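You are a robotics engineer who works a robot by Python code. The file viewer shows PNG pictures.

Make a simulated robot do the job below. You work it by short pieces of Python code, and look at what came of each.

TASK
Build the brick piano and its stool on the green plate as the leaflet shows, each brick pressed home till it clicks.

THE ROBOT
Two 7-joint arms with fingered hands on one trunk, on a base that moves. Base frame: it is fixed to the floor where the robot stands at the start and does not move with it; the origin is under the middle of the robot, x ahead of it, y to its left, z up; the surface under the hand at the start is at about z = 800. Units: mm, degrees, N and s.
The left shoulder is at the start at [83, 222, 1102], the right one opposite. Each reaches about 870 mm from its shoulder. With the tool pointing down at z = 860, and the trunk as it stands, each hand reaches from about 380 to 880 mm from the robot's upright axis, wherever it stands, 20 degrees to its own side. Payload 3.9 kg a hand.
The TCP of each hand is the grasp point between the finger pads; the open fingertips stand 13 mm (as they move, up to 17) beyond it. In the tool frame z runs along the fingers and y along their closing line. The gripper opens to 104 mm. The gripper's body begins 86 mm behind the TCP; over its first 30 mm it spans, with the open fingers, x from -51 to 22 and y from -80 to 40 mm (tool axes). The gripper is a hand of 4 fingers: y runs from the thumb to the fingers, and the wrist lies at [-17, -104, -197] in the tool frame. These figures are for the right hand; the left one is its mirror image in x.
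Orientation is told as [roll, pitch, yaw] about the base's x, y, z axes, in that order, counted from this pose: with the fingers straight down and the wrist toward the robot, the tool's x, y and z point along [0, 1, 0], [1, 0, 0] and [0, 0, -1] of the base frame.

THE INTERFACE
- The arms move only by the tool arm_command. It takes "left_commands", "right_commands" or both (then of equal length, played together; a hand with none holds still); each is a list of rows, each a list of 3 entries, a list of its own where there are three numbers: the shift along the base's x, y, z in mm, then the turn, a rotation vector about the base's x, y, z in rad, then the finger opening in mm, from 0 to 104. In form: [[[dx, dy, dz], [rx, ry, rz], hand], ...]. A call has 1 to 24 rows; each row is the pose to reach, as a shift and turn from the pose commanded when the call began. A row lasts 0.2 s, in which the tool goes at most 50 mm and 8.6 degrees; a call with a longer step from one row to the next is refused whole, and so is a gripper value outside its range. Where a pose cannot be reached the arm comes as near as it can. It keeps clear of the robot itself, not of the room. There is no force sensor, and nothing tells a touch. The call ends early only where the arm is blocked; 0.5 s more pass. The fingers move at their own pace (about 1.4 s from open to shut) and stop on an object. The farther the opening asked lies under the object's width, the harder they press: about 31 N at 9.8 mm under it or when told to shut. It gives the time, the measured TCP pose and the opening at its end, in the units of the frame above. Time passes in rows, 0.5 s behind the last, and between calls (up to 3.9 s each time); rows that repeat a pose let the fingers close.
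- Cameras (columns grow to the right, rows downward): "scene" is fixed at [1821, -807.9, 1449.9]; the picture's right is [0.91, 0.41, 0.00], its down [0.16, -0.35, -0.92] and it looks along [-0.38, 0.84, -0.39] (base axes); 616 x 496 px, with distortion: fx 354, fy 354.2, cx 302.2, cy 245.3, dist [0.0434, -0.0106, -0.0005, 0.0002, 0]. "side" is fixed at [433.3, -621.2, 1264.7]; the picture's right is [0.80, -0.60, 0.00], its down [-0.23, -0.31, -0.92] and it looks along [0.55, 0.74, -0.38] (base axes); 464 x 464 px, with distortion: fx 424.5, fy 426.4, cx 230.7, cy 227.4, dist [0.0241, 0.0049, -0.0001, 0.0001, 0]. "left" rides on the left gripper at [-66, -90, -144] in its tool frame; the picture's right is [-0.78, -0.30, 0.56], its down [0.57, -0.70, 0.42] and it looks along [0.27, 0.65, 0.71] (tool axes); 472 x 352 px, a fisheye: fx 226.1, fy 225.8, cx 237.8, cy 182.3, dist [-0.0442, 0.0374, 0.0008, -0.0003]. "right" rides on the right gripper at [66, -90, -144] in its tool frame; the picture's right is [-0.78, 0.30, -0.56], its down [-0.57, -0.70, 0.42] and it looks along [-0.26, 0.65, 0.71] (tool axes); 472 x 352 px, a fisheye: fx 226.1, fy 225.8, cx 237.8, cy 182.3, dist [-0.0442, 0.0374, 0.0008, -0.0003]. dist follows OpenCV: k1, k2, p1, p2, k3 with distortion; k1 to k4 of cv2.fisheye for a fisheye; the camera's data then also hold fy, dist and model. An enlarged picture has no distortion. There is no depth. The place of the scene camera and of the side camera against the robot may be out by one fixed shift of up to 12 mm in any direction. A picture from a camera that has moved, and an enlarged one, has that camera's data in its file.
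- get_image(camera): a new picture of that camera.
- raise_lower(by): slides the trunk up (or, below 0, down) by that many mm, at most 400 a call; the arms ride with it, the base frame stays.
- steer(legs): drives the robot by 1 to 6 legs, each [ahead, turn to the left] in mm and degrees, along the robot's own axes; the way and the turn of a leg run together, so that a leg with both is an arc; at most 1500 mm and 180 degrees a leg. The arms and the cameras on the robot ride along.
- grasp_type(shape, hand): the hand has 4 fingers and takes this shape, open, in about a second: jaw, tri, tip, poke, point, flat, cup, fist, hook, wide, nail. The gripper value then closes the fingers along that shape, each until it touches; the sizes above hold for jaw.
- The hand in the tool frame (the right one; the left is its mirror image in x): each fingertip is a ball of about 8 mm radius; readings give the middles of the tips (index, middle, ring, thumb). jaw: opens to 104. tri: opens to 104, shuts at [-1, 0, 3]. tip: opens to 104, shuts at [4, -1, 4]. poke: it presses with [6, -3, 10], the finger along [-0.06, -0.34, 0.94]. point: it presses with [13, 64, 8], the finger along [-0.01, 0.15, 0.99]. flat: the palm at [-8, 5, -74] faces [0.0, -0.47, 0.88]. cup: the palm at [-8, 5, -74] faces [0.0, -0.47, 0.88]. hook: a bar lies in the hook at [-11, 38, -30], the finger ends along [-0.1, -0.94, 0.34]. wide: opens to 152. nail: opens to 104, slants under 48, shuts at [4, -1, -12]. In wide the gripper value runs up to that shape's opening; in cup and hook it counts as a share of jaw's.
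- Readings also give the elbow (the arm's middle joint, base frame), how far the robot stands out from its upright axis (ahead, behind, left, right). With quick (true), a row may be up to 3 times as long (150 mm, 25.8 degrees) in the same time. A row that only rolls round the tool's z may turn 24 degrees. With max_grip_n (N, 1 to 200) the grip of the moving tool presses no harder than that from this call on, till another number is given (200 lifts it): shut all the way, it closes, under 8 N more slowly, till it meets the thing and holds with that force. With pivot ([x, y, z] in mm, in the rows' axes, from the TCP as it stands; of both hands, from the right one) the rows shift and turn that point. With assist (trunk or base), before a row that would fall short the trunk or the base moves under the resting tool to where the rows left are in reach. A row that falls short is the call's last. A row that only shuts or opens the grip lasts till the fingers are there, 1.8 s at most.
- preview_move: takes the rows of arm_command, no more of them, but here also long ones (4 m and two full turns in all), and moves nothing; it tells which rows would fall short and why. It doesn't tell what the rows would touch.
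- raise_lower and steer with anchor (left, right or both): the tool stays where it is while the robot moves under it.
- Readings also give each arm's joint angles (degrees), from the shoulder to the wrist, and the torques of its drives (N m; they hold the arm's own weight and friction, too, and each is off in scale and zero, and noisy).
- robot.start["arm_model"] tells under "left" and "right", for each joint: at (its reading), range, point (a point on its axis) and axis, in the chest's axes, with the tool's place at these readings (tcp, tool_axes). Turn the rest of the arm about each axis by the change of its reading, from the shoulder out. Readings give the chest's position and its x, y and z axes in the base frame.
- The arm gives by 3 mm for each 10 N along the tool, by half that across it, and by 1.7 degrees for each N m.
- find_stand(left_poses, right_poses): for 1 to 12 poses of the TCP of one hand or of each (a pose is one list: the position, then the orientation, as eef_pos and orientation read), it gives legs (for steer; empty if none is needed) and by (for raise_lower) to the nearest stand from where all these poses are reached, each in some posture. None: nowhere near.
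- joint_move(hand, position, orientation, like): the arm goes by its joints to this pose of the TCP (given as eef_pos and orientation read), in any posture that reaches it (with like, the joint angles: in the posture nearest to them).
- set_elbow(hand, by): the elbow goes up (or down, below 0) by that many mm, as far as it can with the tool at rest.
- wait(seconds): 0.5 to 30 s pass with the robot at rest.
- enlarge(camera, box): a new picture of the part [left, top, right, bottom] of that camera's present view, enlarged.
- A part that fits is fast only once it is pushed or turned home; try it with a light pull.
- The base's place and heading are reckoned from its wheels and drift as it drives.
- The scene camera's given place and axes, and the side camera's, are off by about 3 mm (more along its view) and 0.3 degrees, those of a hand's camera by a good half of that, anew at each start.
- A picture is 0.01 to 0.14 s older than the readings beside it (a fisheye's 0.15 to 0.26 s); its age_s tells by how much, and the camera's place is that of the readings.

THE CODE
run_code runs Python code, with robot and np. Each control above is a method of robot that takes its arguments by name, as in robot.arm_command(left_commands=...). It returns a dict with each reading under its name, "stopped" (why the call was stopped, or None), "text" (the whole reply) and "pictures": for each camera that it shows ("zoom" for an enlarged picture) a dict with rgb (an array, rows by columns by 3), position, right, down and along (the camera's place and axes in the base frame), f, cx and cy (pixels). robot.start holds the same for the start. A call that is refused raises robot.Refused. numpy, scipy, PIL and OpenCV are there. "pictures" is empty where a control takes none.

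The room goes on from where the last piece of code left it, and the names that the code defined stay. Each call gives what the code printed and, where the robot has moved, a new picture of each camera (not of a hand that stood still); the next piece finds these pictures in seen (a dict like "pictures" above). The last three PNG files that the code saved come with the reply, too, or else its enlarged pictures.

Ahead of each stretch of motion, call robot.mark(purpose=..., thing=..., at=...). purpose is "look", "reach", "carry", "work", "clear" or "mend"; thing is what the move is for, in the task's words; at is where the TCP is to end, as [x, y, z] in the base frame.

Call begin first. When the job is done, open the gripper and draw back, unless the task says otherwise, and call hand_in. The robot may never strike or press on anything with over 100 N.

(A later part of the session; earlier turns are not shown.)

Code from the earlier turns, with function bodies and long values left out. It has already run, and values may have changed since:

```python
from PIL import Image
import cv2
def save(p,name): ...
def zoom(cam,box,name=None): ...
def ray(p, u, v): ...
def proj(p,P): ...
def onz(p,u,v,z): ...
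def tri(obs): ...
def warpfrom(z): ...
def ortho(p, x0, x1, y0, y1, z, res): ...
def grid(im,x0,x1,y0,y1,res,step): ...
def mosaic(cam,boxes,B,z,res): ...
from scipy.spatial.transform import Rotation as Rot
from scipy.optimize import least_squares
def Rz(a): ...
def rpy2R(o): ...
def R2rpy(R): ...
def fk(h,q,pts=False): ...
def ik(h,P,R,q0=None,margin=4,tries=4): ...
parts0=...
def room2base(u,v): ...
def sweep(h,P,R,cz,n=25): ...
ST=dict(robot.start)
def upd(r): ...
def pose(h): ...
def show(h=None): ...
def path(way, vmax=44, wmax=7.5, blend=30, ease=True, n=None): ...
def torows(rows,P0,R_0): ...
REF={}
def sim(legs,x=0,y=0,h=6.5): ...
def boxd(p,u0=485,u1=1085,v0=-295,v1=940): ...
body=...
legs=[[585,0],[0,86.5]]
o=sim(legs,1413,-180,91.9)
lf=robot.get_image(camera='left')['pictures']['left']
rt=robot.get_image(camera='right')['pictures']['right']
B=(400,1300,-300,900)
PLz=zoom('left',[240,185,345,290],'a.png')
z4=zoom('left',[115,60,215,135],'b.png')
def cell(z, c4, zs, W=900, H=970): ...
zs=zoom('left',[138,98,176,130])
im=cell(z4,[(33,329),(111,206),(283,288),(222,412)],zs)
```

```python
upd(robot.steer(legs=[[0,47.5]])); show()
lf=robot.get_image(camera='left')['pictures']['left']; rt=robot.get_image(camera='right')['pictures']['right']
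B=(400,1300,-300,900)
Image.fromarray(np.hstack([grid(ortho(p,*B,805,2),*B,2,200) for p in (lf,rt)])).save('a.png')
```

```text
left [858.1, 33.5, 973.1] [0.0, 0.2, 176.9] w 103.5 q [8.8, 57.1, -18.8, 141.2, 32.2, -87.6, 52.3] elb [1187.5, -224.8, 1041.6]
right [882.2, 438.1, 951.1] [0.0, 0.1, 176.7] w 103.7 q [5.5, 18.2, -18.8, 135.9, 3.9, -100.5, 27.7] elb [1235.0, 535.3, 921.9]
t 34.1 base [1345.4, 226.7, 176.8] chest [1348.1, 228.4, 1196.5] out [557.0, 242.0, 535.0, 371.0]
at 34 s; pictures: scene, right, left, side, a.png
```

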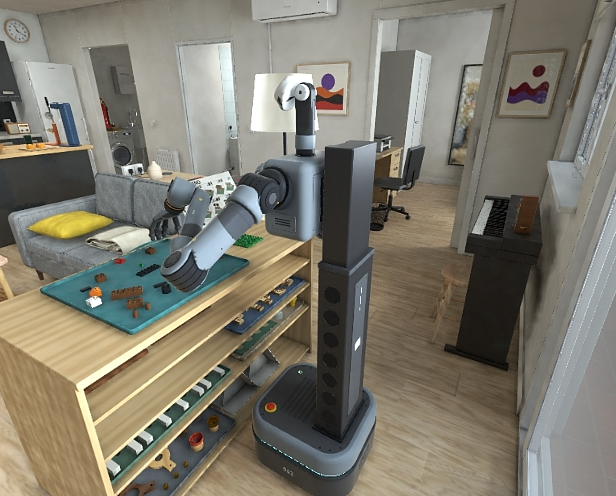

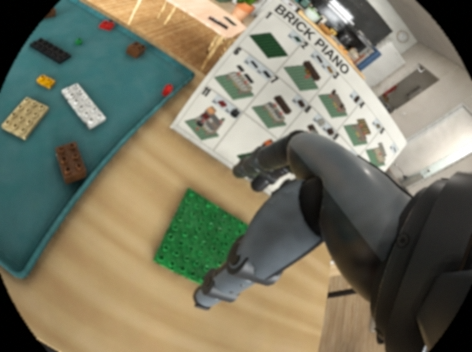

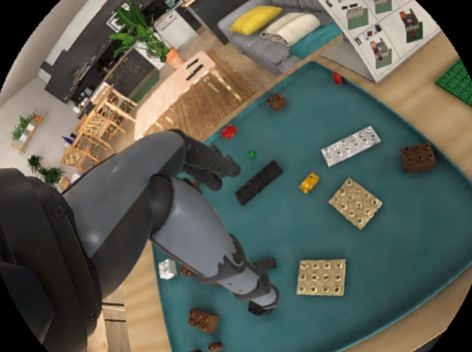

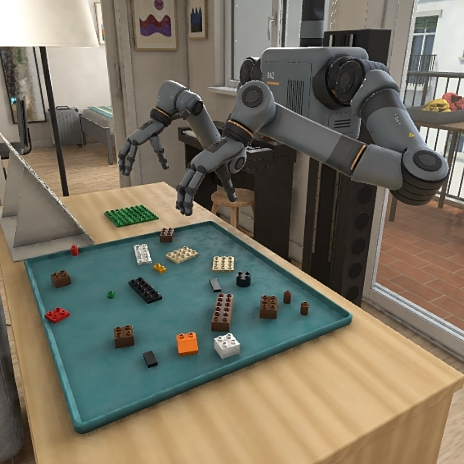

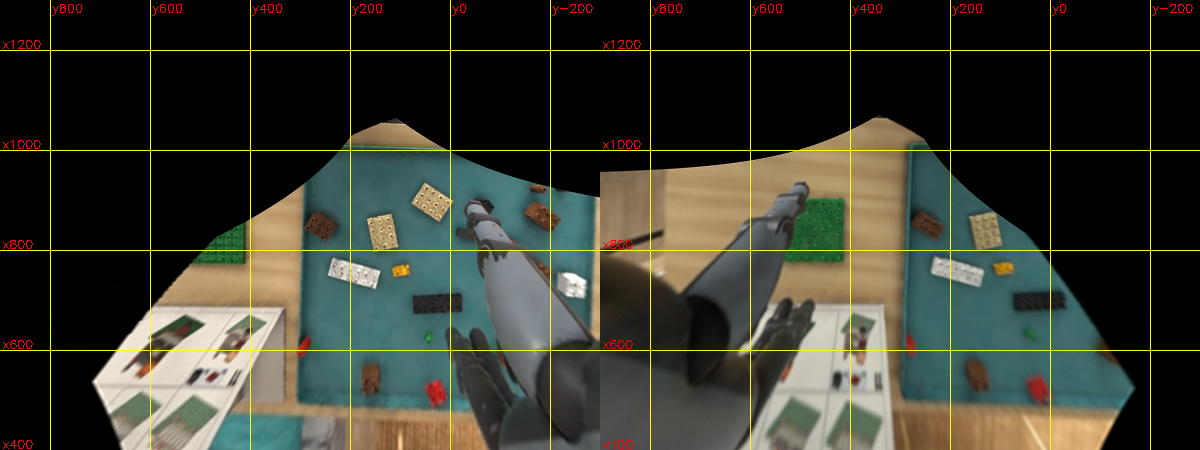

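```python
from scipy.ndimage import map_coordinates, gaussian_filter
from scipy.spatial import ConvexHull
G=dict(sr=4.7,si=3.0,sh=4.0,gap=0.1)
def T4(P,R): T=np.eye(4);T[:3,:3]=R;T[:3,3]=P;return T
def TZ(x,y,z,a): return T4([x,y,z],Rz(a))
def inv(T): return np.linalg.inv(T)
def ap(T,P): return np.asarray(P,float)@T[:3,:3].T+T[:3,3]
def desc(T):
    e=Rot.from_matrix(T[:3,:3]).as_euler('xyz',degrees=True); return np.r_[T[:3,3],e].round(2)
def model(nx,ny,h,kind='box'):
    # origin: middle of the underside; nx studs along x, ny along y
    a,b=nx*8-G['gap'],ny*8-G['gap']; m=dict(nx=nx,ny=ny,h=h,kind=kind,cyl=[],hull=None,seg=[],circ=[])
    st=[((i-(nx-1)/2)*16,(j-(ny-1)/2)*16) for i in range(nx) for j in range(ny)]
    if kind=='tile': st=[]
    if kind=='slope': st=[s for s in st if s[0]<0]
    if kind=='round':
        m['cyl'].append((0,0,a,0,h)); m['circ']+=[(0,0,a,h,'o'),(0,0,a,0,'o')]
    else:
        prof=[(-a,0),(a,0),(a,h),(-a,h)] if kind!='slope' else [(-a,0),(a,0),(a,G.get('lip',3.4)),(0,h),(-a,h)]
        V=np.array([(x,s*b,z) for s in(-1,1) for x,z in prof]); n=len(prof)
        m['hull']=np.unique(ConvexHull(V).equations.round(6),axis=0)
        for i in range(n): m['seg']+=[(V[i],V[(i+1)%n]),(V[n+i],V[n+(i+1)%n]),(V[i],V[n+i])]
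    for x,y in st:
        m['cyl'].append((x,y,G['sr'],h,h+G['sh'])); m['circ']+=[(x,y,G['sr'],h+G['sh'],'so'),(x,y,G['si'],h+G['sh'],'si')]
    m['studs']=st
    return m
def samples(m,C,ds=1.5):
    P=[];Tn=[];K=[]
    for a,b in m['seg']:
        L=np.linalg.norm(b-a); n=max(2,int((L-1.6)/ds))
        t=np.linspace(0.9/L,1-0.9/L,n); P.append(a+t[:,None]*(b-a)); Tn.append(np.tile((b-a)/L,(n,1))); K+=['e']*n
    for x,y,r,z,k in m['circ']:
        n=max(12,int(2*np.pi*r/ds)); t=np.arange(n)*2*np.pi/n
        P.append(np.c_[x+r*np.cos(t),y+r*np.sin(t),np.full(n,z)]); Tn.append(np.c_[-np.sin(t),np.cos(t),np.zeros(n)]); K+=[k]*n
    for x,y,r,z0,z1 in m['cyl']:
        d=C[:2]-[x,y]; D=np.linalg.norm(d)
        if D>r*1.5:
            for s in(-1,1):
                t=np.arctan2(d[1],d[0])+s*np.arccos(r/D); n=max(2,int((z1-z0-1)/ds)); zz=np.linspace(z0+1,z1-.8,n)
                P.append(np.c_[np.full(n,x+r*np.cos(t)),np.full(n,y+r*np.sin(t)),zz]); Tn.append(np.tile([0,0,1.],(n,1))); K+=['sil']*n
    return np.vstack(P),np.vstack(Tn),np.array(K)
def hidden(m,P,C,eps=0.12):
    # P (n,3), C in the model's frame
    D=C-P; hid=np.zeros(len(P),bool)
    if m.get('hull') is not None:
        E=m['hull']; num=-(P@E[:,:3].T+E[:,3]+eps); den=D@E[:,:3].T; den=np.where(abs(den)<1e-9,1e-9,den); t=num/den
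        t0=np.where(den<0,t,0).max(1); t1=np.where(den>0,t,1).min(1); hid|=np.maximum(t0,0)<np.minimum(t1,1)
    if m.get('cyl'):
        c=np.array(m['cyl'],float); ox=P[:,:1]-c[:,0]; oy=P[:,1:2]-c[:,1]; A=(D[:,0]**2+D[:,1]**2)[:,None]+1e-9
        Bq=ox*D[:,:1]+oy*D[:,1:2]; Cq=ox**2+oy**2-(c[:,2]-eps)**2; ds=Bq**2-A*Cq; s=np.sqrt(np.maximum(ds,0))
        za=(c[:,3]+eps-P[:,2:])/D[:,2:]; zb=(c[:,4]-eps-P[:,2:])/D[:,2:]
        t0=np.maximum(np.maximum((-Bq-s)/A,np.minimum(za,zb)),0); t1=np.minimum(np.minimum((-Bq+s)/A,np.maximum(za,zb)),1)
        hid|=((ds>0)&(t0<t1)).any(1)
    for a,b,r in m.get('caps',[]):
        for t in np.linspace(0,1,max(2,int(np.linalg.norm(np.array(b)-a)/4))):
            c=np.array(a)*(1-t)+np.array(b)*t; s=np.clip(((c-P)*D).sum(1)/(D*D).sum(1),0,1)
            hid|=np.linalg.norm(P+s[:,None]*D-c,axis=1)<r
    return hid
def vis(p,m,T,occ=(),ds=1.5,kinds=None):
    C=np.array(p['position'],float); Cl=ap(inv(T),C); P,Tn,K=samples(m,Cl,ds)
    W=ap(T,P); uv=proj(p,W); h,w=p['rgb'].shape[:2]
    ok=(uv[:,0]>4)&(uv[:,0]<w-5)&(uv[:,1]>4)&(uv[:,1]<h-5)&((W-C)@np.array(p['along'])>5)
    if kinds: ok&=np.isin(K,kinds)
    P,Tn,K,W,uv=P[ok],Tn[ok],K[ok],W[ok],uv[ok]
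    if not len(P): return P,Tn,K
    ok=~hidden(m,P,Cl)
    for mo,To in occ:
        Ti=inv(To); ok&=~hidden(mo,ap(Ti,W),ap(Ti,C))
    if p.get('mask') is not None: ok&=p['mask'][uv[:,1].astype(int),uv[:,0].astype(int)]==0
    return P[ok],Tn[ok],K[ok]
def grads(p,sig):
    key='g%.1f'%sig
    if key not in p:
        im=np.sqrt(np.asarray(p['rgb'],np.float32)+4)*16
        im=cv2.GaussianBlur(im,(0,0),sig); p[key]=(cv2.Sobel(im,cv2.CV_32F,1,0,ksize=3)/8,cv2.Sobel(im,cv2.CV_32F,0,1,ksize=3)/8)
    return p[key]
def gsample(p,sig,U,N):
    gx,gy=grads(p,sig); u=U[...,0].astype(np.float32); v=U[...,1].astype(np.float32)
    a=cv2.remap(gx,u,v,cv2.INTER_LINEAR); b=cv2.remap(gy,u,v,cv2.INTER_LINEAR)
    n=np.linalg.norm(a*N[:,None,0:1]+b*N[:,None,1:2],axis=2); t=np.linalg.norm(-a*N[:,None,1:2]+b*N[:,None,0:1],axis=2)
    return n,t
def uvn(p,T,P,Tn):
    uv=proj(p,ap(T,P)); t=proj(p,ap(T,P+0.2*Tn))-uv; t/=np.linalg.norm(t,axis=1)[:,None]+1e-12
    return uv,np.c_[-t[:,1],t[:,0]]
def pert(T,d,c=None):
    R=Rot.from_rotvec(np.radians(d[3:6])).as_matrix(); c=T[:3,3] if c is None else c
    return T4(R@(T[:3,3]-c)+c+d[:3],R@T[:3,:3])
def scale(p,T): return p['f']/((T[:3,3]-p['position'])@np.array(p['along']))
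def coarse(p,m,T,occ=(),rng=6,yaws=(0,),step=0.5):
    best=None; sc=scale(p,T); sig=round(max(1.0,sc*step*0.6),1)
    g=np.arange(-rng,rng+.01,step); dx,dy=[a.ravel() for a in np.meshgrid(g,g)]
    for a in yaws:
        Ta=pert(T,np.array([0,0,0,0,0,a])); P,Tn,K=vis(p,m,Ta,occ,2.5)
        if len(P)>700: i=np.random.RandomState(0).choice(len(P),700,replace=False); P,Tn=P[i],Tn[i]
        uv,N=uvn(p,Ta,P,Tn); W=ap(Ta,P); jx=proj(p,W+[1,0,0])-uv; jy=proj(p,W+[0,1,0])-uv
        U=uv[:,None]+jx[:,None]*dx[None,:,None]+jy[:,None]*dy[None,:,None]
        n,t=gsample(p,sig,U,N); s=(np.sqrt(n)-np.sqrt(t)).mean(0); k=s.argmax()
        if best is None or s[k]>best[0]: best=(s[k],pert(T,np.array([dx[k],dy[k],0,0,0,a])))
    return best[1]
def match(p,m,T,occ,rmm,kinds=None,ds=1.2):
    P,Tn,K=vis(p,m,T,occ,ds,kinds)
    if len(P)<3: return None
    uv,N=uvn(p,T,P,Tn); sc=scale(p,T); r=max(2.0,rmm*sc); s=np.arange(-np.ceil(r),np.ceil(r)+.01,0.5)
    n,t=gsample(p,1.0,uv[:,None]+N[:,None]*s[None,:,None],N); g=np.maximum(n-0.7*t,0)
    pk=(n[:,1:-1]>=n[:,:-2])&(n[:,1:-1]>=n[:,2:]); w=np.where(pk,np.sqrt(g[:,1:-1])*np.exp(-0.5*(s[1:-1]/(0.7*r))**2),0)
    k=w.argmax(1)+1; i=np.arange(len(P)); a,b,c=n[i,k-1],n[i,k],n[i,k+1]
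    off=s[k]+0.25*(a-c)/np.minimum(a-2*b+c,-1e-6); st=g[i,k]; ok=(w.max(1)>0)&(st>1.2)
    return dict(p=p,P=P[ok],K=K[ok],uv=(uv+N*np.clip(off,-r,r)[:,None])[ok],N=N[ok],w=np.minimum(st[ok]/6,1)**.5,sc=sc,n=len(P))
def fit(ps,items,T,occ=(),sig=(50,50,50,20,20,20),radii=(1.5,1.0,.7,.5,.4,.4),kinds=None,Tp=None,verbose=True):
    # items: a model, or a list of (model, pose in T's frame) that move as one
    if isinstance(ps,dict): ps=[ps]
    if isinstance(items,dict): items=[(items,np.eye(4))]
    Tp=T.copy() if Tp is None else Tp; sig=np.array(sig,float)
    for rmm in radii:
        M=[]
        for p in ps:
            for j,(m,Tl) in enumerate(items):
                o=list(occ)+[(m2,T@T2) for k,(m2,T2) in enumerate(items) if k!=j]
                q=match(p,m,T@Tl,o,rmm,kinds)
                if q is not None and len(q['P']): q['Q']=ap(Tl,q['P']); M.append(q)
        def res(d):
            Td=pert(T,d); return np.concatenate([((proj(q['p'],ap(Td,q['Q']))-q['uv'])*q['N']).sum(1) for q in M])
        def pri(d):
            Td=pert(T,d); return np.r_[Td[:3,3]-Tp[:3,3],np.degrees(Rot.from_matrix(Td[:3,:3]@Tp[:3,:3].T).as_rotvec())]/sig
        w0=np.concatenate([q['w'] for q in M]); c=np.concatenate([np.full(len(q['w']),max(0.6,q['sc']*rmm*0.3)) for q in M])
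        d=np.zeros(6); r0=res(d); p0=pri(d); E=np.eye(6)*0.01
        J=np.stack([(res(e)-r0)/0.01 for e in E],1); Jp=np.stack([(pri(e)-p0)/0.01 for e in E],1)
        for it in range(8):
            r=r0+J@d; w=w0**2/(1+(r/c)**2)/4
            A=J.T@(J*w[:,None])+Jp.T@Jp; d=-np.linalg.solve(A,J.T@(w*r0)+Jp.T@p0)
        T=pert(T,d)
    r=r0+J@d; fit.M=M; fit.r=r; fit.sd=np.sqrt(np.diag(np.linalg.inv(A)))
    if verbose: print('  fit n %d/%d med|r| %.2f px sd'%(len(r),sum(q['n'] for q in M),np.median(abs(r))),fit.sd.round(2))
    return T
def overlay(p,items,name=None,occ=(),k=2):
    im=cv2.resize(np.asarray(p['rgb']).astype(np.uint8),None,fx=k,fy=k,interpolation=cv2.INTER_CUBIC)
    for j,(m,T) in enumerate(items):
        P,Tn,K=vis(p,m,T,list(occ)+[it for i,it in enumerate(items) if i!=j],1.0)
        if len(P):
            for u,v in proj(p,ap(T,P)): cv2.circle(im,(int(((u+.5)*k-.5)*8),int(((v+.5)*k-.5)*8)),7,[(255,0,255),(0,255,255),(255,255,0)][j%3],-1,cv2.LINE_AA,3)
    if name: Image.fromarray(im).save(name)
    return im
MP=model(8,8,6.4)
T=coarse(PLz,MP,TZ(840,480,800,0),rng=6,yaws=(-2,-1,0,1,2))
T=fit(PLz,MP,T); print(desc(T)); TPL0=T
overlay(PLz,[(MP,T)],'a.png')
for k in('e','so','si'):
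    q=fit.M[0]; print(k,np.median(fit.r[q['K']==k]).round(2),(q['K']==k).sum())
```

```text
fit n 3170/3289 med|r| 0.36 px sd [0.08 0.04 0.16 0.1  0.09 0.03]
[ 8.4111e+02  4.8174e+02  8.0121e+02 -2.1000e-01  1.7000e-01 -1.0500e+00]
e 0.5 492
so 0.23 1469
si 0.39 955
at 34 s; pictures: a.png
```

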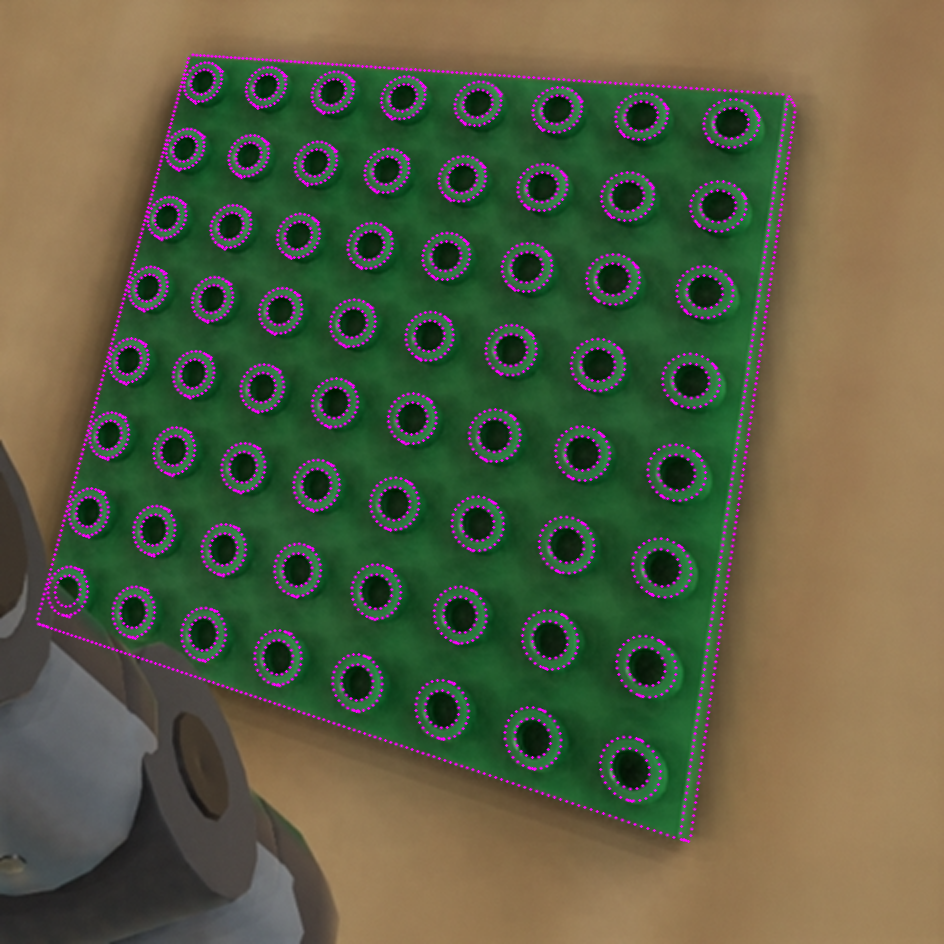

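```python
np.set_printoptions(suppress=True,linewidth=150)
CAM={}
def cam(c): CAM[c]=robot.get_image(camera=c)['pictures'][c]; return CAM[c]
def look(c,P,half,name=None,fresh=False):
    p=cam(c) if fresh or c not in CAM else CAM[c]
    P=np.array(P,float); d=P-p['position']; d/=np.linalg.norm(d); a=np.cross(d,p['down']); a/=np.linalg.norm(a); b=np.cross(d,a)
    uv=proj(p,[P+half*(np.cos(t)*a+np.sin(t)*b) for t in np.arange(8)*np.pi/4]); h,w=p['rgb'].shape[:2]
    lo=uv.min(0); hi=uv.max(0)
    box=[int(max(0,np.floor(lo[0]))),int(max(0,np.floor(lo[1]))),int(min(w,np.ceil(hi[0]))),int(min(h,np.ceil(hi[1])))]
    return zoom(c,box,name)
for c in('left','right','side','scene'): cam(c)
# start frame -> present reckoned frame, rough
TS=TZ(840,478,0,3.7)@TZ(-916,-536,0,0)
spec=dict(b26=(2,6,19.2,'box'),gold=(1,2,6.4,'box'),leg1=(1,1,19.2,'round'),leg2=(1,1,19.2,'round'),tanA=(4,3,6.4,'box'),tanB=(4,3,6.4,'box'),white26=(2,6,6.4,'box'),tile12=(1,2,6.4,'tile'),tile13=(1,3,6.4,'tile'),b23a=(2,3,19.2,'box'),b23b=(2,3,19.2,'box'),b22a=(2,2,19.2,'box'),b22b=(2,2,19.2,'box'),white22=(2,2,19.2,'box'),black26=(2,6,6.4,'box'),orange=(2,2,19.2,'slope'),red11=(1,1,19.2,'round'),green=(1,1,6.4,'round'),blackround=(2,2,19.2,'round'),red22=(2,2,6.4,'box'))
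MD={n:model(*s) for n,s in spec.items()}
TP={}
for n in spec:
    x,y,a=parts0[n]; a=a if n[:3]=='tan' else (a-90 if n not in('orange','b22a','red22') else a)
    TP[n]=TS@TZ(x,y,805,a)
ims=[]
for n in('white26','tanA','b23a','gold'):
    z=look('left',TP[n][:3,3]+[0,0,8],max(spec[n][:2])*8+22); 
    T=coarse(z,MD[n],TP[n],rng=10,yaws=(-3,0,3),step=0.7); T=fit(z,MD[n],T,sig=(50,50,3,.5,.5,20)); print(n,desc(TP[n]),desc(T)); TP[n]=T
    ims.append(overlay(z,[(MD[n],T)],k=1.5)); REF[n]=z
Image.fromarray(np.vstack([np.hstack(ims[:2]),np.hstack(ims[2:])])).save('a.png')
```

```text
fit n 801/837 med|r| 0.33 px sd [0.25 0.14 0.38 0.27 0.28 0.19]
white26 [768.03 180.74 805.     0.     0.   -16.1 ] [760.19 190.11 808.08  -0.21   0.12 -15.36]
  fit n 442/795 med|r| 0.36 px sd [0.24 0.11 0.61 0.43 0.34 0.15]
tanA [846.88 123.71 805.     0.     0.    11.6 ] [842.07 118.92 807.21  -0.05   0.4   11.78]
  fit n 199/489 med|r| 0.35 px sd [0.3  0.42 0.73 0.35 0.43 0.36]
b23a [859.41 239.76 805.     0.     0.   -32.8 ] [866.7  242.11 806.87  -0.04  -0.02 -32.15]
  fit n 203/206 med|r| 0.50 px sd [0.61 0.07 0.99 0.4  0.41 0.38]
gold [772.97  88.86 805.     0.     0.     9.4 ] [764.02  98.82 805.97   0.05  -0.06   8.62]
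at 34 s; pictures: a.png
```

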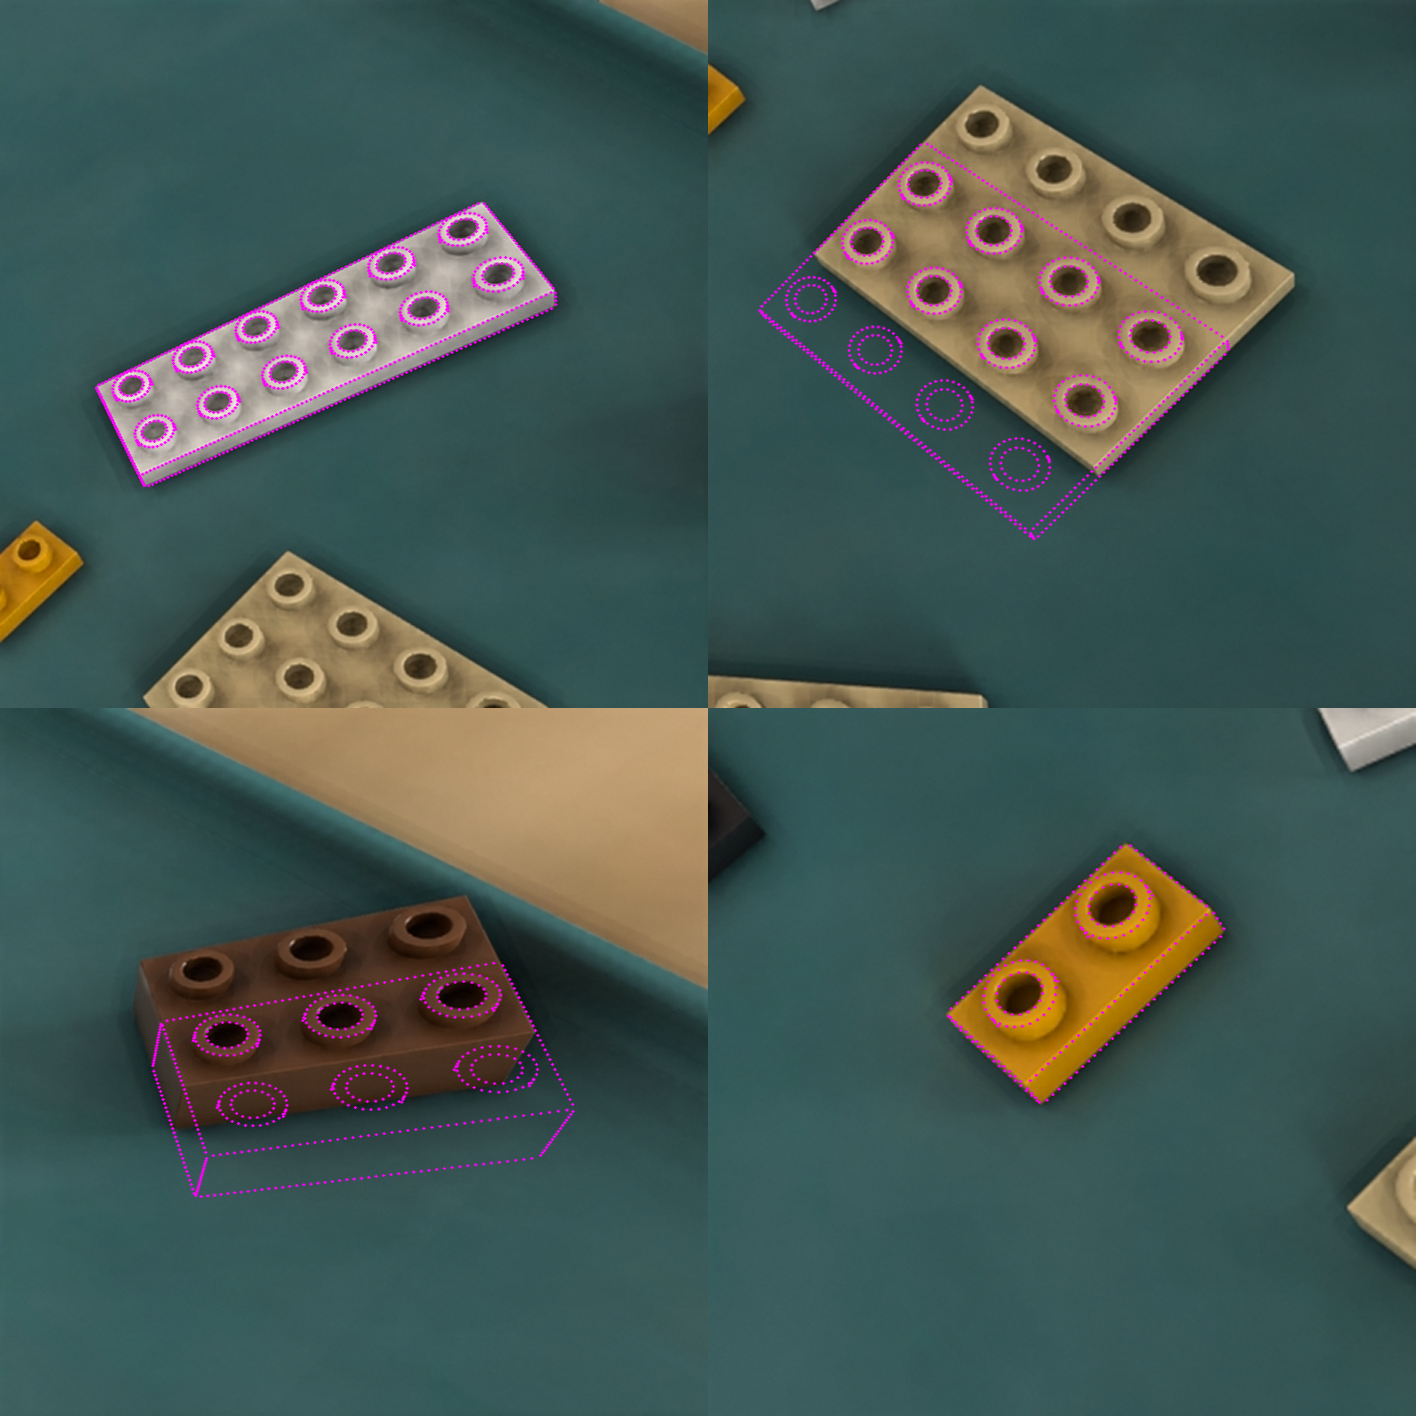

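```python
for n in spec:
    x,y,a=parts0[n]; a=a if n[:3]=='tan' else (a-90 if n not in('orange','b22a','red22') else a)
    TP[n]=TZ(-8,10,0,0)@TS@TZ(x,y,806.5,a)
ims=[]
visL=('white26','tanA','b23a','gold','tanB','black26','b22a','red22','green','red11','b23b','white22')
for n in visL:
    z=look('left',TP[n][:3,3]+[0,0,8],max(spec[n][:2])*8+18); rd=spec[n][3]=='round'
    T=coarse(z,MD[n],TP[n],rng=7,yaws=(0,) if rd else(-6,-3,0,3,6),step=0.7); T=fit(z,MD[n],T,sig=(50,50,.3,.3,.3,.01 if rd else 20),verbose=False); print(n,desc(TP[n]),desc(T)); TP[n]=T
    ims.append(overlay(z,[(MD[n],T)],k=1)); REF[n]=z
Image.fromarray(np.vstack([np.hstack(ims[i:i+4]) for i in(0,4,8)])).save('a.png')
```

```text
white26 [760.03 190.74 806.5    0.     0.   -16.1 ] [759.62 190.56 806.89   0.12   0.13 -15.56]
tanA [838.88 133.71 806.5    0.     0.    11.6 ] [838.64 134.72 806.76   0.05   0.34  11.73]
b23a [851.41 249.76 806.5    0.     0.   -32.8 ] [852.97 250.81 806.53  -0.05   0.08 -32.11]
gold [764.97  98.86 806.5    0.     0.     9.4 ] [764.32  98.8  806.49   0.04  -0.03   8.59]
tanB [897.16  38.27 806.5    0.     0.    55.4 ] [898.55  38.13 807.09   0.04   0.29  56.57]
black26 [700.31  29.55 806.5    0.     0.     2.5 ] [699.51  27.91 806.76  -0.27  -0.13   3.17]
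b22a [564.73 158.07 806.5    0.     0.     3.7 ] [561.3  156.23 806.43  -0.13  -0.12   4.44]
red22 [528.7   33.48 806.5    0.     0.    20.7 ] [525.88  30.24 806.53  -0.02   0.04  21.92]
green [633.96  48.3  806.5    0.     0.   -86.3 ] [634.07  45.69 806.51   0.01   0.   -86.3 ]
red11 [622.59 286.07 806.5    0.     0.   -86.3 ] [621.73 284.53 806.45  -0.05   0.   -86.3 ]
b23b [ 868.09 -163.03  806.5     0.      0.    -38.3 ] [ 871.83 -171.5   806.65   -0.1    -0.02  -38.81]
white22 [ 737.34 -217.58  806.5     0.      0.     -6.3 ] [ 743.44 -211.39  806.52    0.05    0.01   -6.51]
at 34 s; pictures: a.png
```

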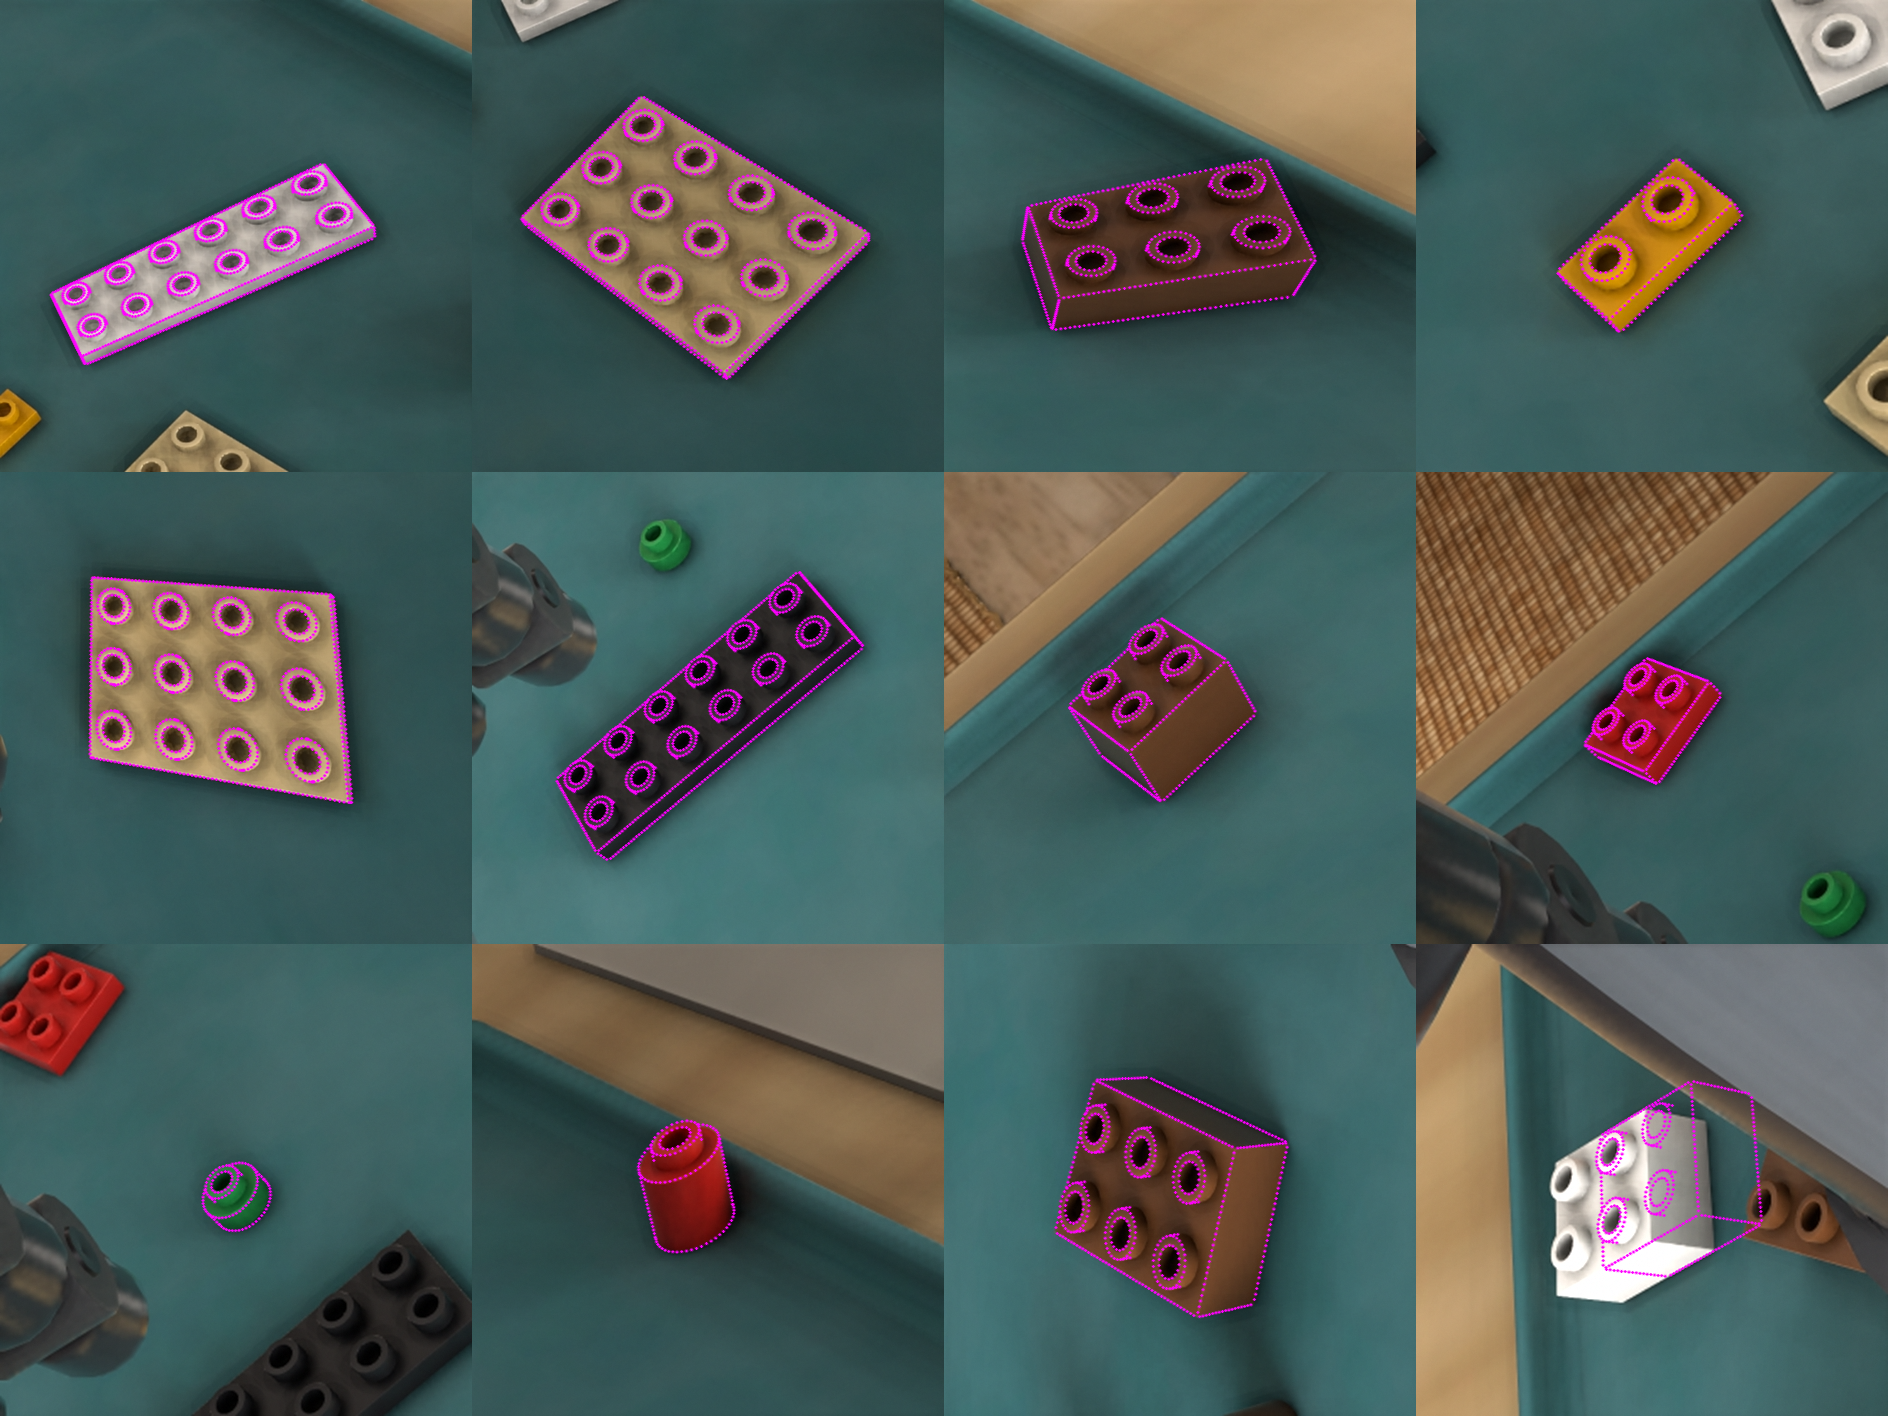

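```python
good=[n for n in visL if n!='white22']
def geom(views):
    rowsJ=[];rs=[];ws=[];npose=len(views)
    for k,(z,m,T) in enumerate(views):
        q=match(z,m,T,(),0.5); P=q['P'];K=q['K']
        f=lambda TT,PP:((proj(z,ap(TT,PP))-q['uv'])*q['N']).sum(1)
        r0=f(T,P); J=np.zeros((len(P),npose*4+6))
        for j,i in enumerate((0,1,2,5)): J[:,k*4+j]=(f(pert(T,np.eye(6)[i]*.01),P)-r0)/.01
        st=np.array(m['studs']); near=st[np.linalg.norm(P[:,None,:2]-st,axis=2).argmin(1)]; rad=np.c_[P[:,:2]-near,np.zeros(len(P))]; rad/=np.linalg.norm(rad,axis=1)[:,None]
        ez=np.array([0,0,1.]); top=np.isin(K,['so','si'])
        side=np.c_[np.sign(P[:,0])*(abs(P[:,0])>m['nx']*8-.3),np.sign(P[:,1])*(abs(P[:,1])>m['ny']*8-.3),np.zeros(len(P))]*(K=='e')[:,None]
        Ds=[top[:,None]*ez,(K=='so')[:,None]*rad,(K=='si')[:,None]*rad,side,((P[:,2]>m['h']-.01)&(m['h']<10))[:,None]*ez,((P[:,2]>m['h']-.01)&(m['h']>10))[:,None]*ez]
        for j,D in enumerate(Ds): J[:,npose*4+j]=(f(T,P+.01*D)-r0)/.01
        rowsJ.append(J);rs.append(r0);ws.append(q['w'])
    J=np.vstack(rowsJ);r0=np.concatenate(rs);w0=np.concatenate(ws);d=np.zeros(J.shape[1])
    for it in range(10):
        r=r0+J@d;w=w0**2/(1+(r/.6)**2); d=-np.linalg.solve(J.T@(J*w[:,None])+1e-2*np.eye(len(d)),J.T@(w*r0))
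    print('sh,sr,si,side,hplate,hbrick',d[-6:].round(3),'dz',d[2:npose*4:4].round(2))
geom([(REF[n],MD[n],TP[n]) for n in good if spec[n][3]=='box']+[(PLz,MP,TPL0)])
# register fixed cameras with the start pictures: find X with start_frame = X @ present_frame
TPL=TZ(840.5,478.5,801.3,-1.2)
zr=look('right',[840,478,806],95); T=coarse(zr,MP,TPL,rng=5,yaws=(-1,0,1)); T=fit(zr,MP,T); print('plate right',desc(T))
zl=look('left',[840,440,806],70); T2=coarse(zl,MP,T,rng=4); T2=fit(zl,MP,T2,sig=(9,9,1,.2,.2,.3)); print('plate left',desc(T2))
Image.fromarray(np.hstack([overlay(zr,[(MP,T)],k=1.5),cv2.resize(overlay(zl,[(MP,T2)],k=1.5),(708,708))])).save('a.png')
```

```text
sh,sr,si,side,hplate,hbrick [ 0.182 -0.077 -0.148 -0.125 -0.436 -0.259] dz [2.28 2.16 1.92 3.47 2.72 2.52 1.64 3.96 2.76 0.69]
  fit n 2512/3394 med|r| 0.39 px sd [0.13 0.1  0.26 0.14 0.13 0.04]
plate right [840.   478.95 798.04  -0.29  -0.28  -0.39]
  fit n 1783/1874 med|r| 0.46 px sd [0.25 0.67 0.54 0.12 0.12 0.09]
plate left [837.08 478.42 798.75  -0.18  -0.17  -0.4 ]
at 34 s; pictures: a.png
```

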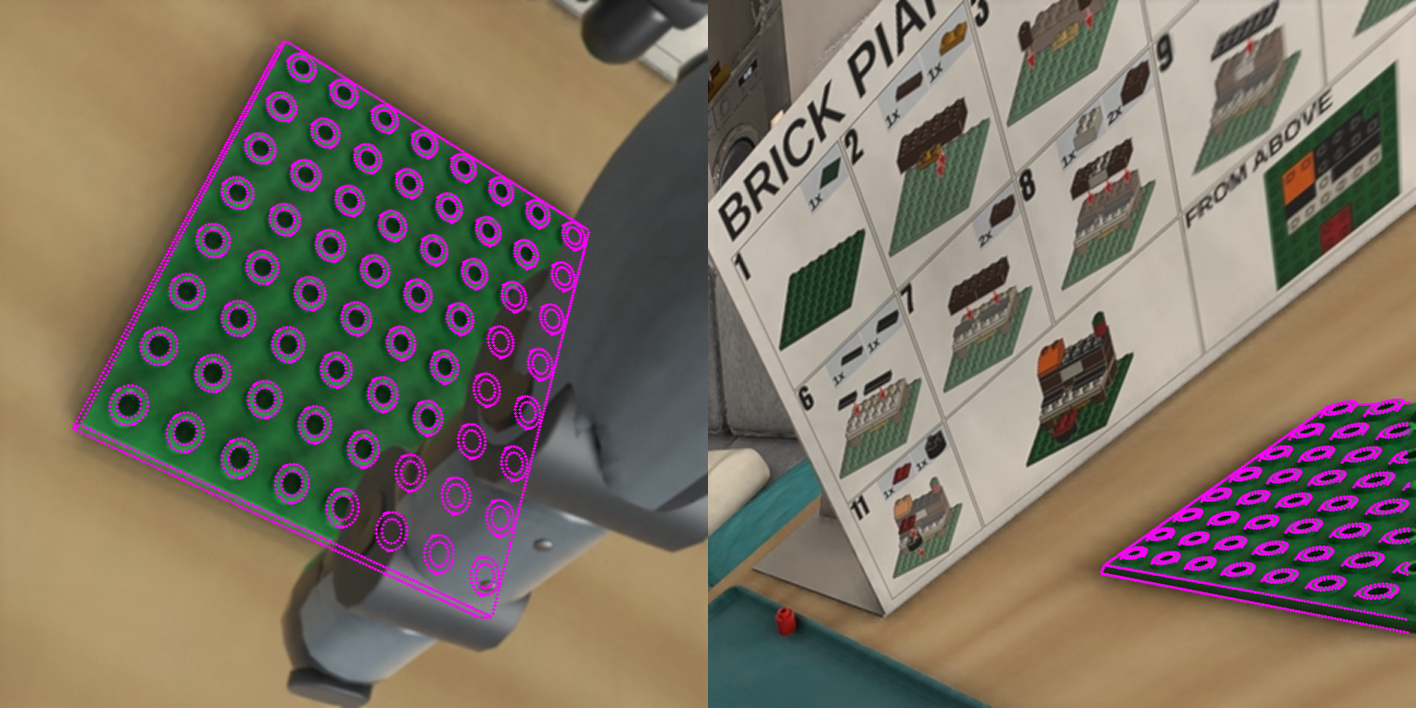

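```python
G.update(sr=4.65,si=2.87,gap=0.2,sh=4.0)
MD={n:model(*s) for n,s in spec.items()}; MP=model(8,8,6.4)
TPL=TZ(839.3,479.0,800.0,-0.45)
# rough: start frame <- present frame from centres
A_=np.array([TP[n][:2,3] for n in good if spec[n][2]<10]+[TPL[:2,3]]); B_=np.array([parts0[n][:2] for n in good if spec[n][2]<10]+[(916,536)],float)
a0,b0=A_.mean(0),B_.mean(0); Hh=(A_-a0).T@(B_-b0); th=np.degrees(np.arctan2(Hh[0,1]-Hh[1,0],Hh[0,0]+Hh[1,1])); X0=TZ(*b0,0,th)@TZ(*-a0,0,0); print(desc(X0))
def recam(p,X):
    q={k:v for k,v in p.items()}; Xi=inv(X); q['position']=ap(Xi,p['position'])
    for k in('right','down','along'): q[k]=Xi[:3,:3]@np.array(p[k])
    return q
XC={}
for c,views,pv in (('side',REF['side_tray'],REF['side_plate']),('scene',REF['scene_tray'],REF['scene_plate'])):
    # per part image shift -> solve camera pose
    obs=[]
    for n in good+['plate']:
        m,T=(MP,TPL) if n=='plate' else (MD[n],TP[n]); best=None
        for v in ([pv] if n=='plate' else views):
            q=recam(v,X0); u=proj(q,T[:3,3])[0]; d=np.abs(u-np.array(q['rgb'].shape[1::-1])/2).max()
            if best is None or d<best[0]: best=(d,q,v)
        q=best[1]; T1_=coarse(q,m,T,rng=22,step=1.0); T1_=fit(q,m,T1_,sig=(9,9,.01,.01,.01,.01),verbose=False)
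        obs.append((n,best[2],T[:3,3]+[0,0,m['h']],proj(q,T1_[:3,3]+[0,0,m['h']])[0])); print(c,n,(T1_[:3,3]-T[:3,3]).round(1))
    f=lambda d:np.r_[np.concatenate([proj(recam(v,pert(X0,d,np.array([850,200,810.]))),P)[0]-uv for n,v,P,uv in obs]),d[:3]/10,d[3:]/.5]
    o=least_squares(f,np.zeros(6),loss='cauchy',f_scale=2); XC[c]=pert(X0,o.x,np.array([850,200,810.])); print(o.x.round(2),o.fun[:-6].round(1))
```

```text
[54.68 97.78  0.    0.    0.   -3.17]
side white26 [-6.9  4.6 -0. ]
side tanA [-8.4  3.8 -0. ]
side b23a [-6.3  2.4 -0. ]
side gold [-7.6  6.1 -0. ]
side tanB [-11.1   3.2  -0. ]
side black26 [-8.4  8.1 -0. ]
side b22a [-4.4 10.1 -0. ]
side red22 [ 19.4 -17.   -0. ]
side green [-7.7  9.6 -0. ]
side red11 [-3.3  7.4 -0. ]
side b23b [-13.5   8.6  -0. ]
side plate [-6.6 -2.7 -0. ]
[-2.74 14.71 -5.19 -0.17  0.22 -0.97] [   0.4   -0.2   -0.5    0.    -0.9    1.5   -1.2    0.2   -0.6   -1.1   -0.4   -0.9   -0.6    0.6 -109.9  -19.2    1.2   -0.9    0.6    1.2    2.
    1.1    5.7   -1. ]
scene white26 [-8.4 12.9  0. ]
scene tanA [-9.7 12.  -0. ]
scene b23a [-8.2 11.5 -0. ]
scene gold [-9.9 13.5 -0. ]
scene tanB [-10.8  10.9   0. ]
scene black26 [-9.6 14.   0. ]
scene b22a [-7.6 16.1 -0. ]
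scene red22 [-8.3 17.  -0. ]
scene green [-9. 15. -0.]
scene red11 [-6.8 15.5 -0. ]
scene b23b [-13.4  13.9  -0. ]
scene plate [-4.8  8.9 -0. ]
[-15.66  20.75  -4.84   0.02   0.06  -0.77] [-0.   0.2  0.2  0.2 -0.4  0.6  0.2  0.3  0.6 -0.6  0.4 -0.6 -0.2  0.2 -0.4 -0.3  0.3 -0.4 -0.8  0.9 -0.4  0.3  0.3 -0.5]
at 34 s; pictures: none, as the robot has not moved
```

```python
def bestview(c,views,P):
    best=None
    for v in views:
        q=recam(v,XC[c]); u=proj(q,P)[0]; d=np.abs(u-np.array(q['rgb'].shape[1::-1])/2).max()
        if best is None or d<best[0]: best=(d,q)
    return best[1]
ims=[]
TP['white22']=TP['white22']@TZ(0,-16,0,0)
for n in spec:
    if n in good: continue
    m=MD[n]; rd=spec[n][3]=='round'; T=TP[n].copy()
    if n not in('white22',): T[:2,3]+=[1.5,-5]
    a=bestview('side',REF['side_tray'],T[:3,3]); b=bestview('scene',REF['scene_tray'],T[:3,3])
    yaws=(0,) if spec[n][:2]==(1,1) else (range(-45,45,5) if rd else ([x+y for x in(0,90,180,270) for y in(-8,-4,0,4,8)] if n=='orange' else(-6,-3,0,3,6)))
    T=coarse(a,m,T,rng=9,yaws=yaws,step=0.8); T=fit([a,b],m,T,sig=(9,9,.1,.05,.05,.01 if spec[n][:2]==(1,1) else 9),verbose=False); print(n,desc(TP[n]),desc(T)); TP[n]=T
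    row=[]
    for q in(a,b):
        im=overlay(q,[(m,T)],k=2); u,v=(proj(q,T[:3,3]+[0,0,8])[0]*2).astype(int); im=np.pad(im,((200,200),(200,200),(0,0))); row.append(im[v+50:v+350,u+50:u+350])
    ims.append(np.hstack(row))
Image.fromarray(np.vstack([np.hstack(ims[i:i+3]) for i in(0,3,6)])).save('a.png')
```

```text
b26 [ 783.74 -129.4   806.5     0.      0.    -38.3 ] [ 789.77 -137.23  806.54    0.07   -0.01  -37.62]
leg1 [ 915.41 -150.95  806.5     0.      0.    -86.3 ] [ 923.97 -163.98  806.55   -0.      0.    -86.3 ]
leg2 [ 917.51 -198.91  806.5     0.      0.    -86.3 ] [ 926.24 -212.39  806.53   -0.      0.    -86.3 ]
tile12 [ 623.28 -173.85  806.5     0.      0.     -3.3 ] [ 625.01 -180.53  806.44   -0.      0.     -6.38]
tile13 [832.63 -33.05 806.5    0.     0.   -16.3 ] [833.34 -34.3  806.52   0.     0.   -17.87]
b22b [ 601.6 -102.1  806.5    0.     0.   -16.3] [ 606.83 -109.84  806.44    0.01    0.    -15.52]
white22 [ 741.63 -227.28  806.5     0.05    0.01   -6.51] [ 742.18 -226.53  806.5     0.05    0.01   -6.09]
orange [ 684.66 -177.9   806.5     0.      0.     70.7 ] [ 688.74 -187.04  806.49    0.      0.   -108.76]
blackround [888.13 -54.51 806.5    0.     0.   -26.3 ] [891.13 -56.78 806.66  -0.    -0.   -38.2 ]
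at 34 s; pictures: a.png
```

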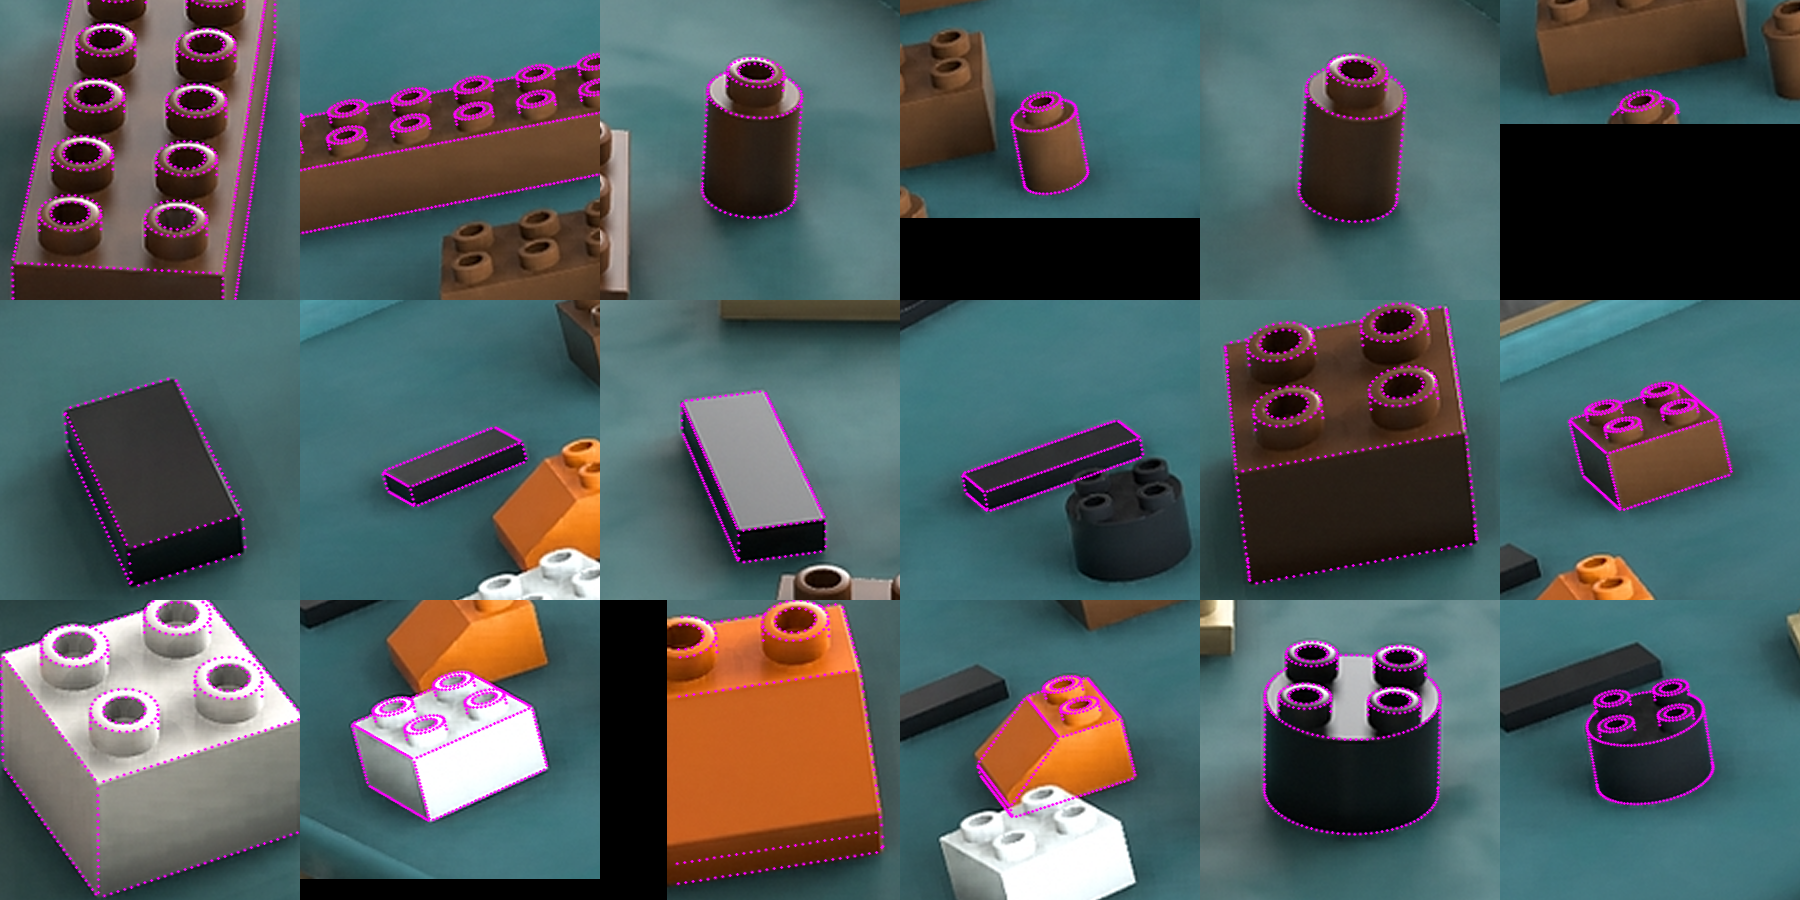

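```python
robot.mark(purpose='reach',thing='yellow 1x2 plate',at=[764,99,820])
upd(robot.grasp_type(shape='tip',hand='left')); upd(robot.grasp_type(shape='poke',hand='right')); show()
print(ST['left_fingertips'],ST['right_fingertips'])
for c in('left','right','side','scene'): cam(c)
Image.fromarray(np.hstack([cv2.resize(CAM[c]['rgb'],None,fx=2,fy=2,interpolation=cv2.INTER_CUBIC) for c in('left','right')])).save('a.png')
zoom('side',[100,70,260,230],'b.png');
```

```text
left [858.3, 33.1, 973.3] [0.0, 0.1, 176.9] w 97.9 q [8.8, 57.2, -18.8, 141.2, 32.2, -87.6, 52.2] elb [1187.5, -224.8, 1041.6]
right [882.5, 437.7, 951.3] [0.0, 0.1, 176.7] w 0.0 q [5.5, 18.2, -18.8, 135.9, 3.9, -100.5, 27.7] elb [1234.1, 537.1, 922.6]
t 36.6 base [1345.4, 226.7, 176.8] chest [1348.4, 228.0, 1196.5] out [547.0, 242.0, 536.0, 371.0]
[[-11.8, 57.9, 2.5], [11.3, -4.4, -46.0], [30.1, -7.0, -54.5], [-0.5, -60.7, 1.3]] [[8.1, 11.7, 6.5], [-11.5, -3.0, -43.0], [-30.9, -7.3, -48.3], [24.7, 23.9, -12.6]]
at 37 s; pictures: scene, right, left, side, a.png, b.png
```

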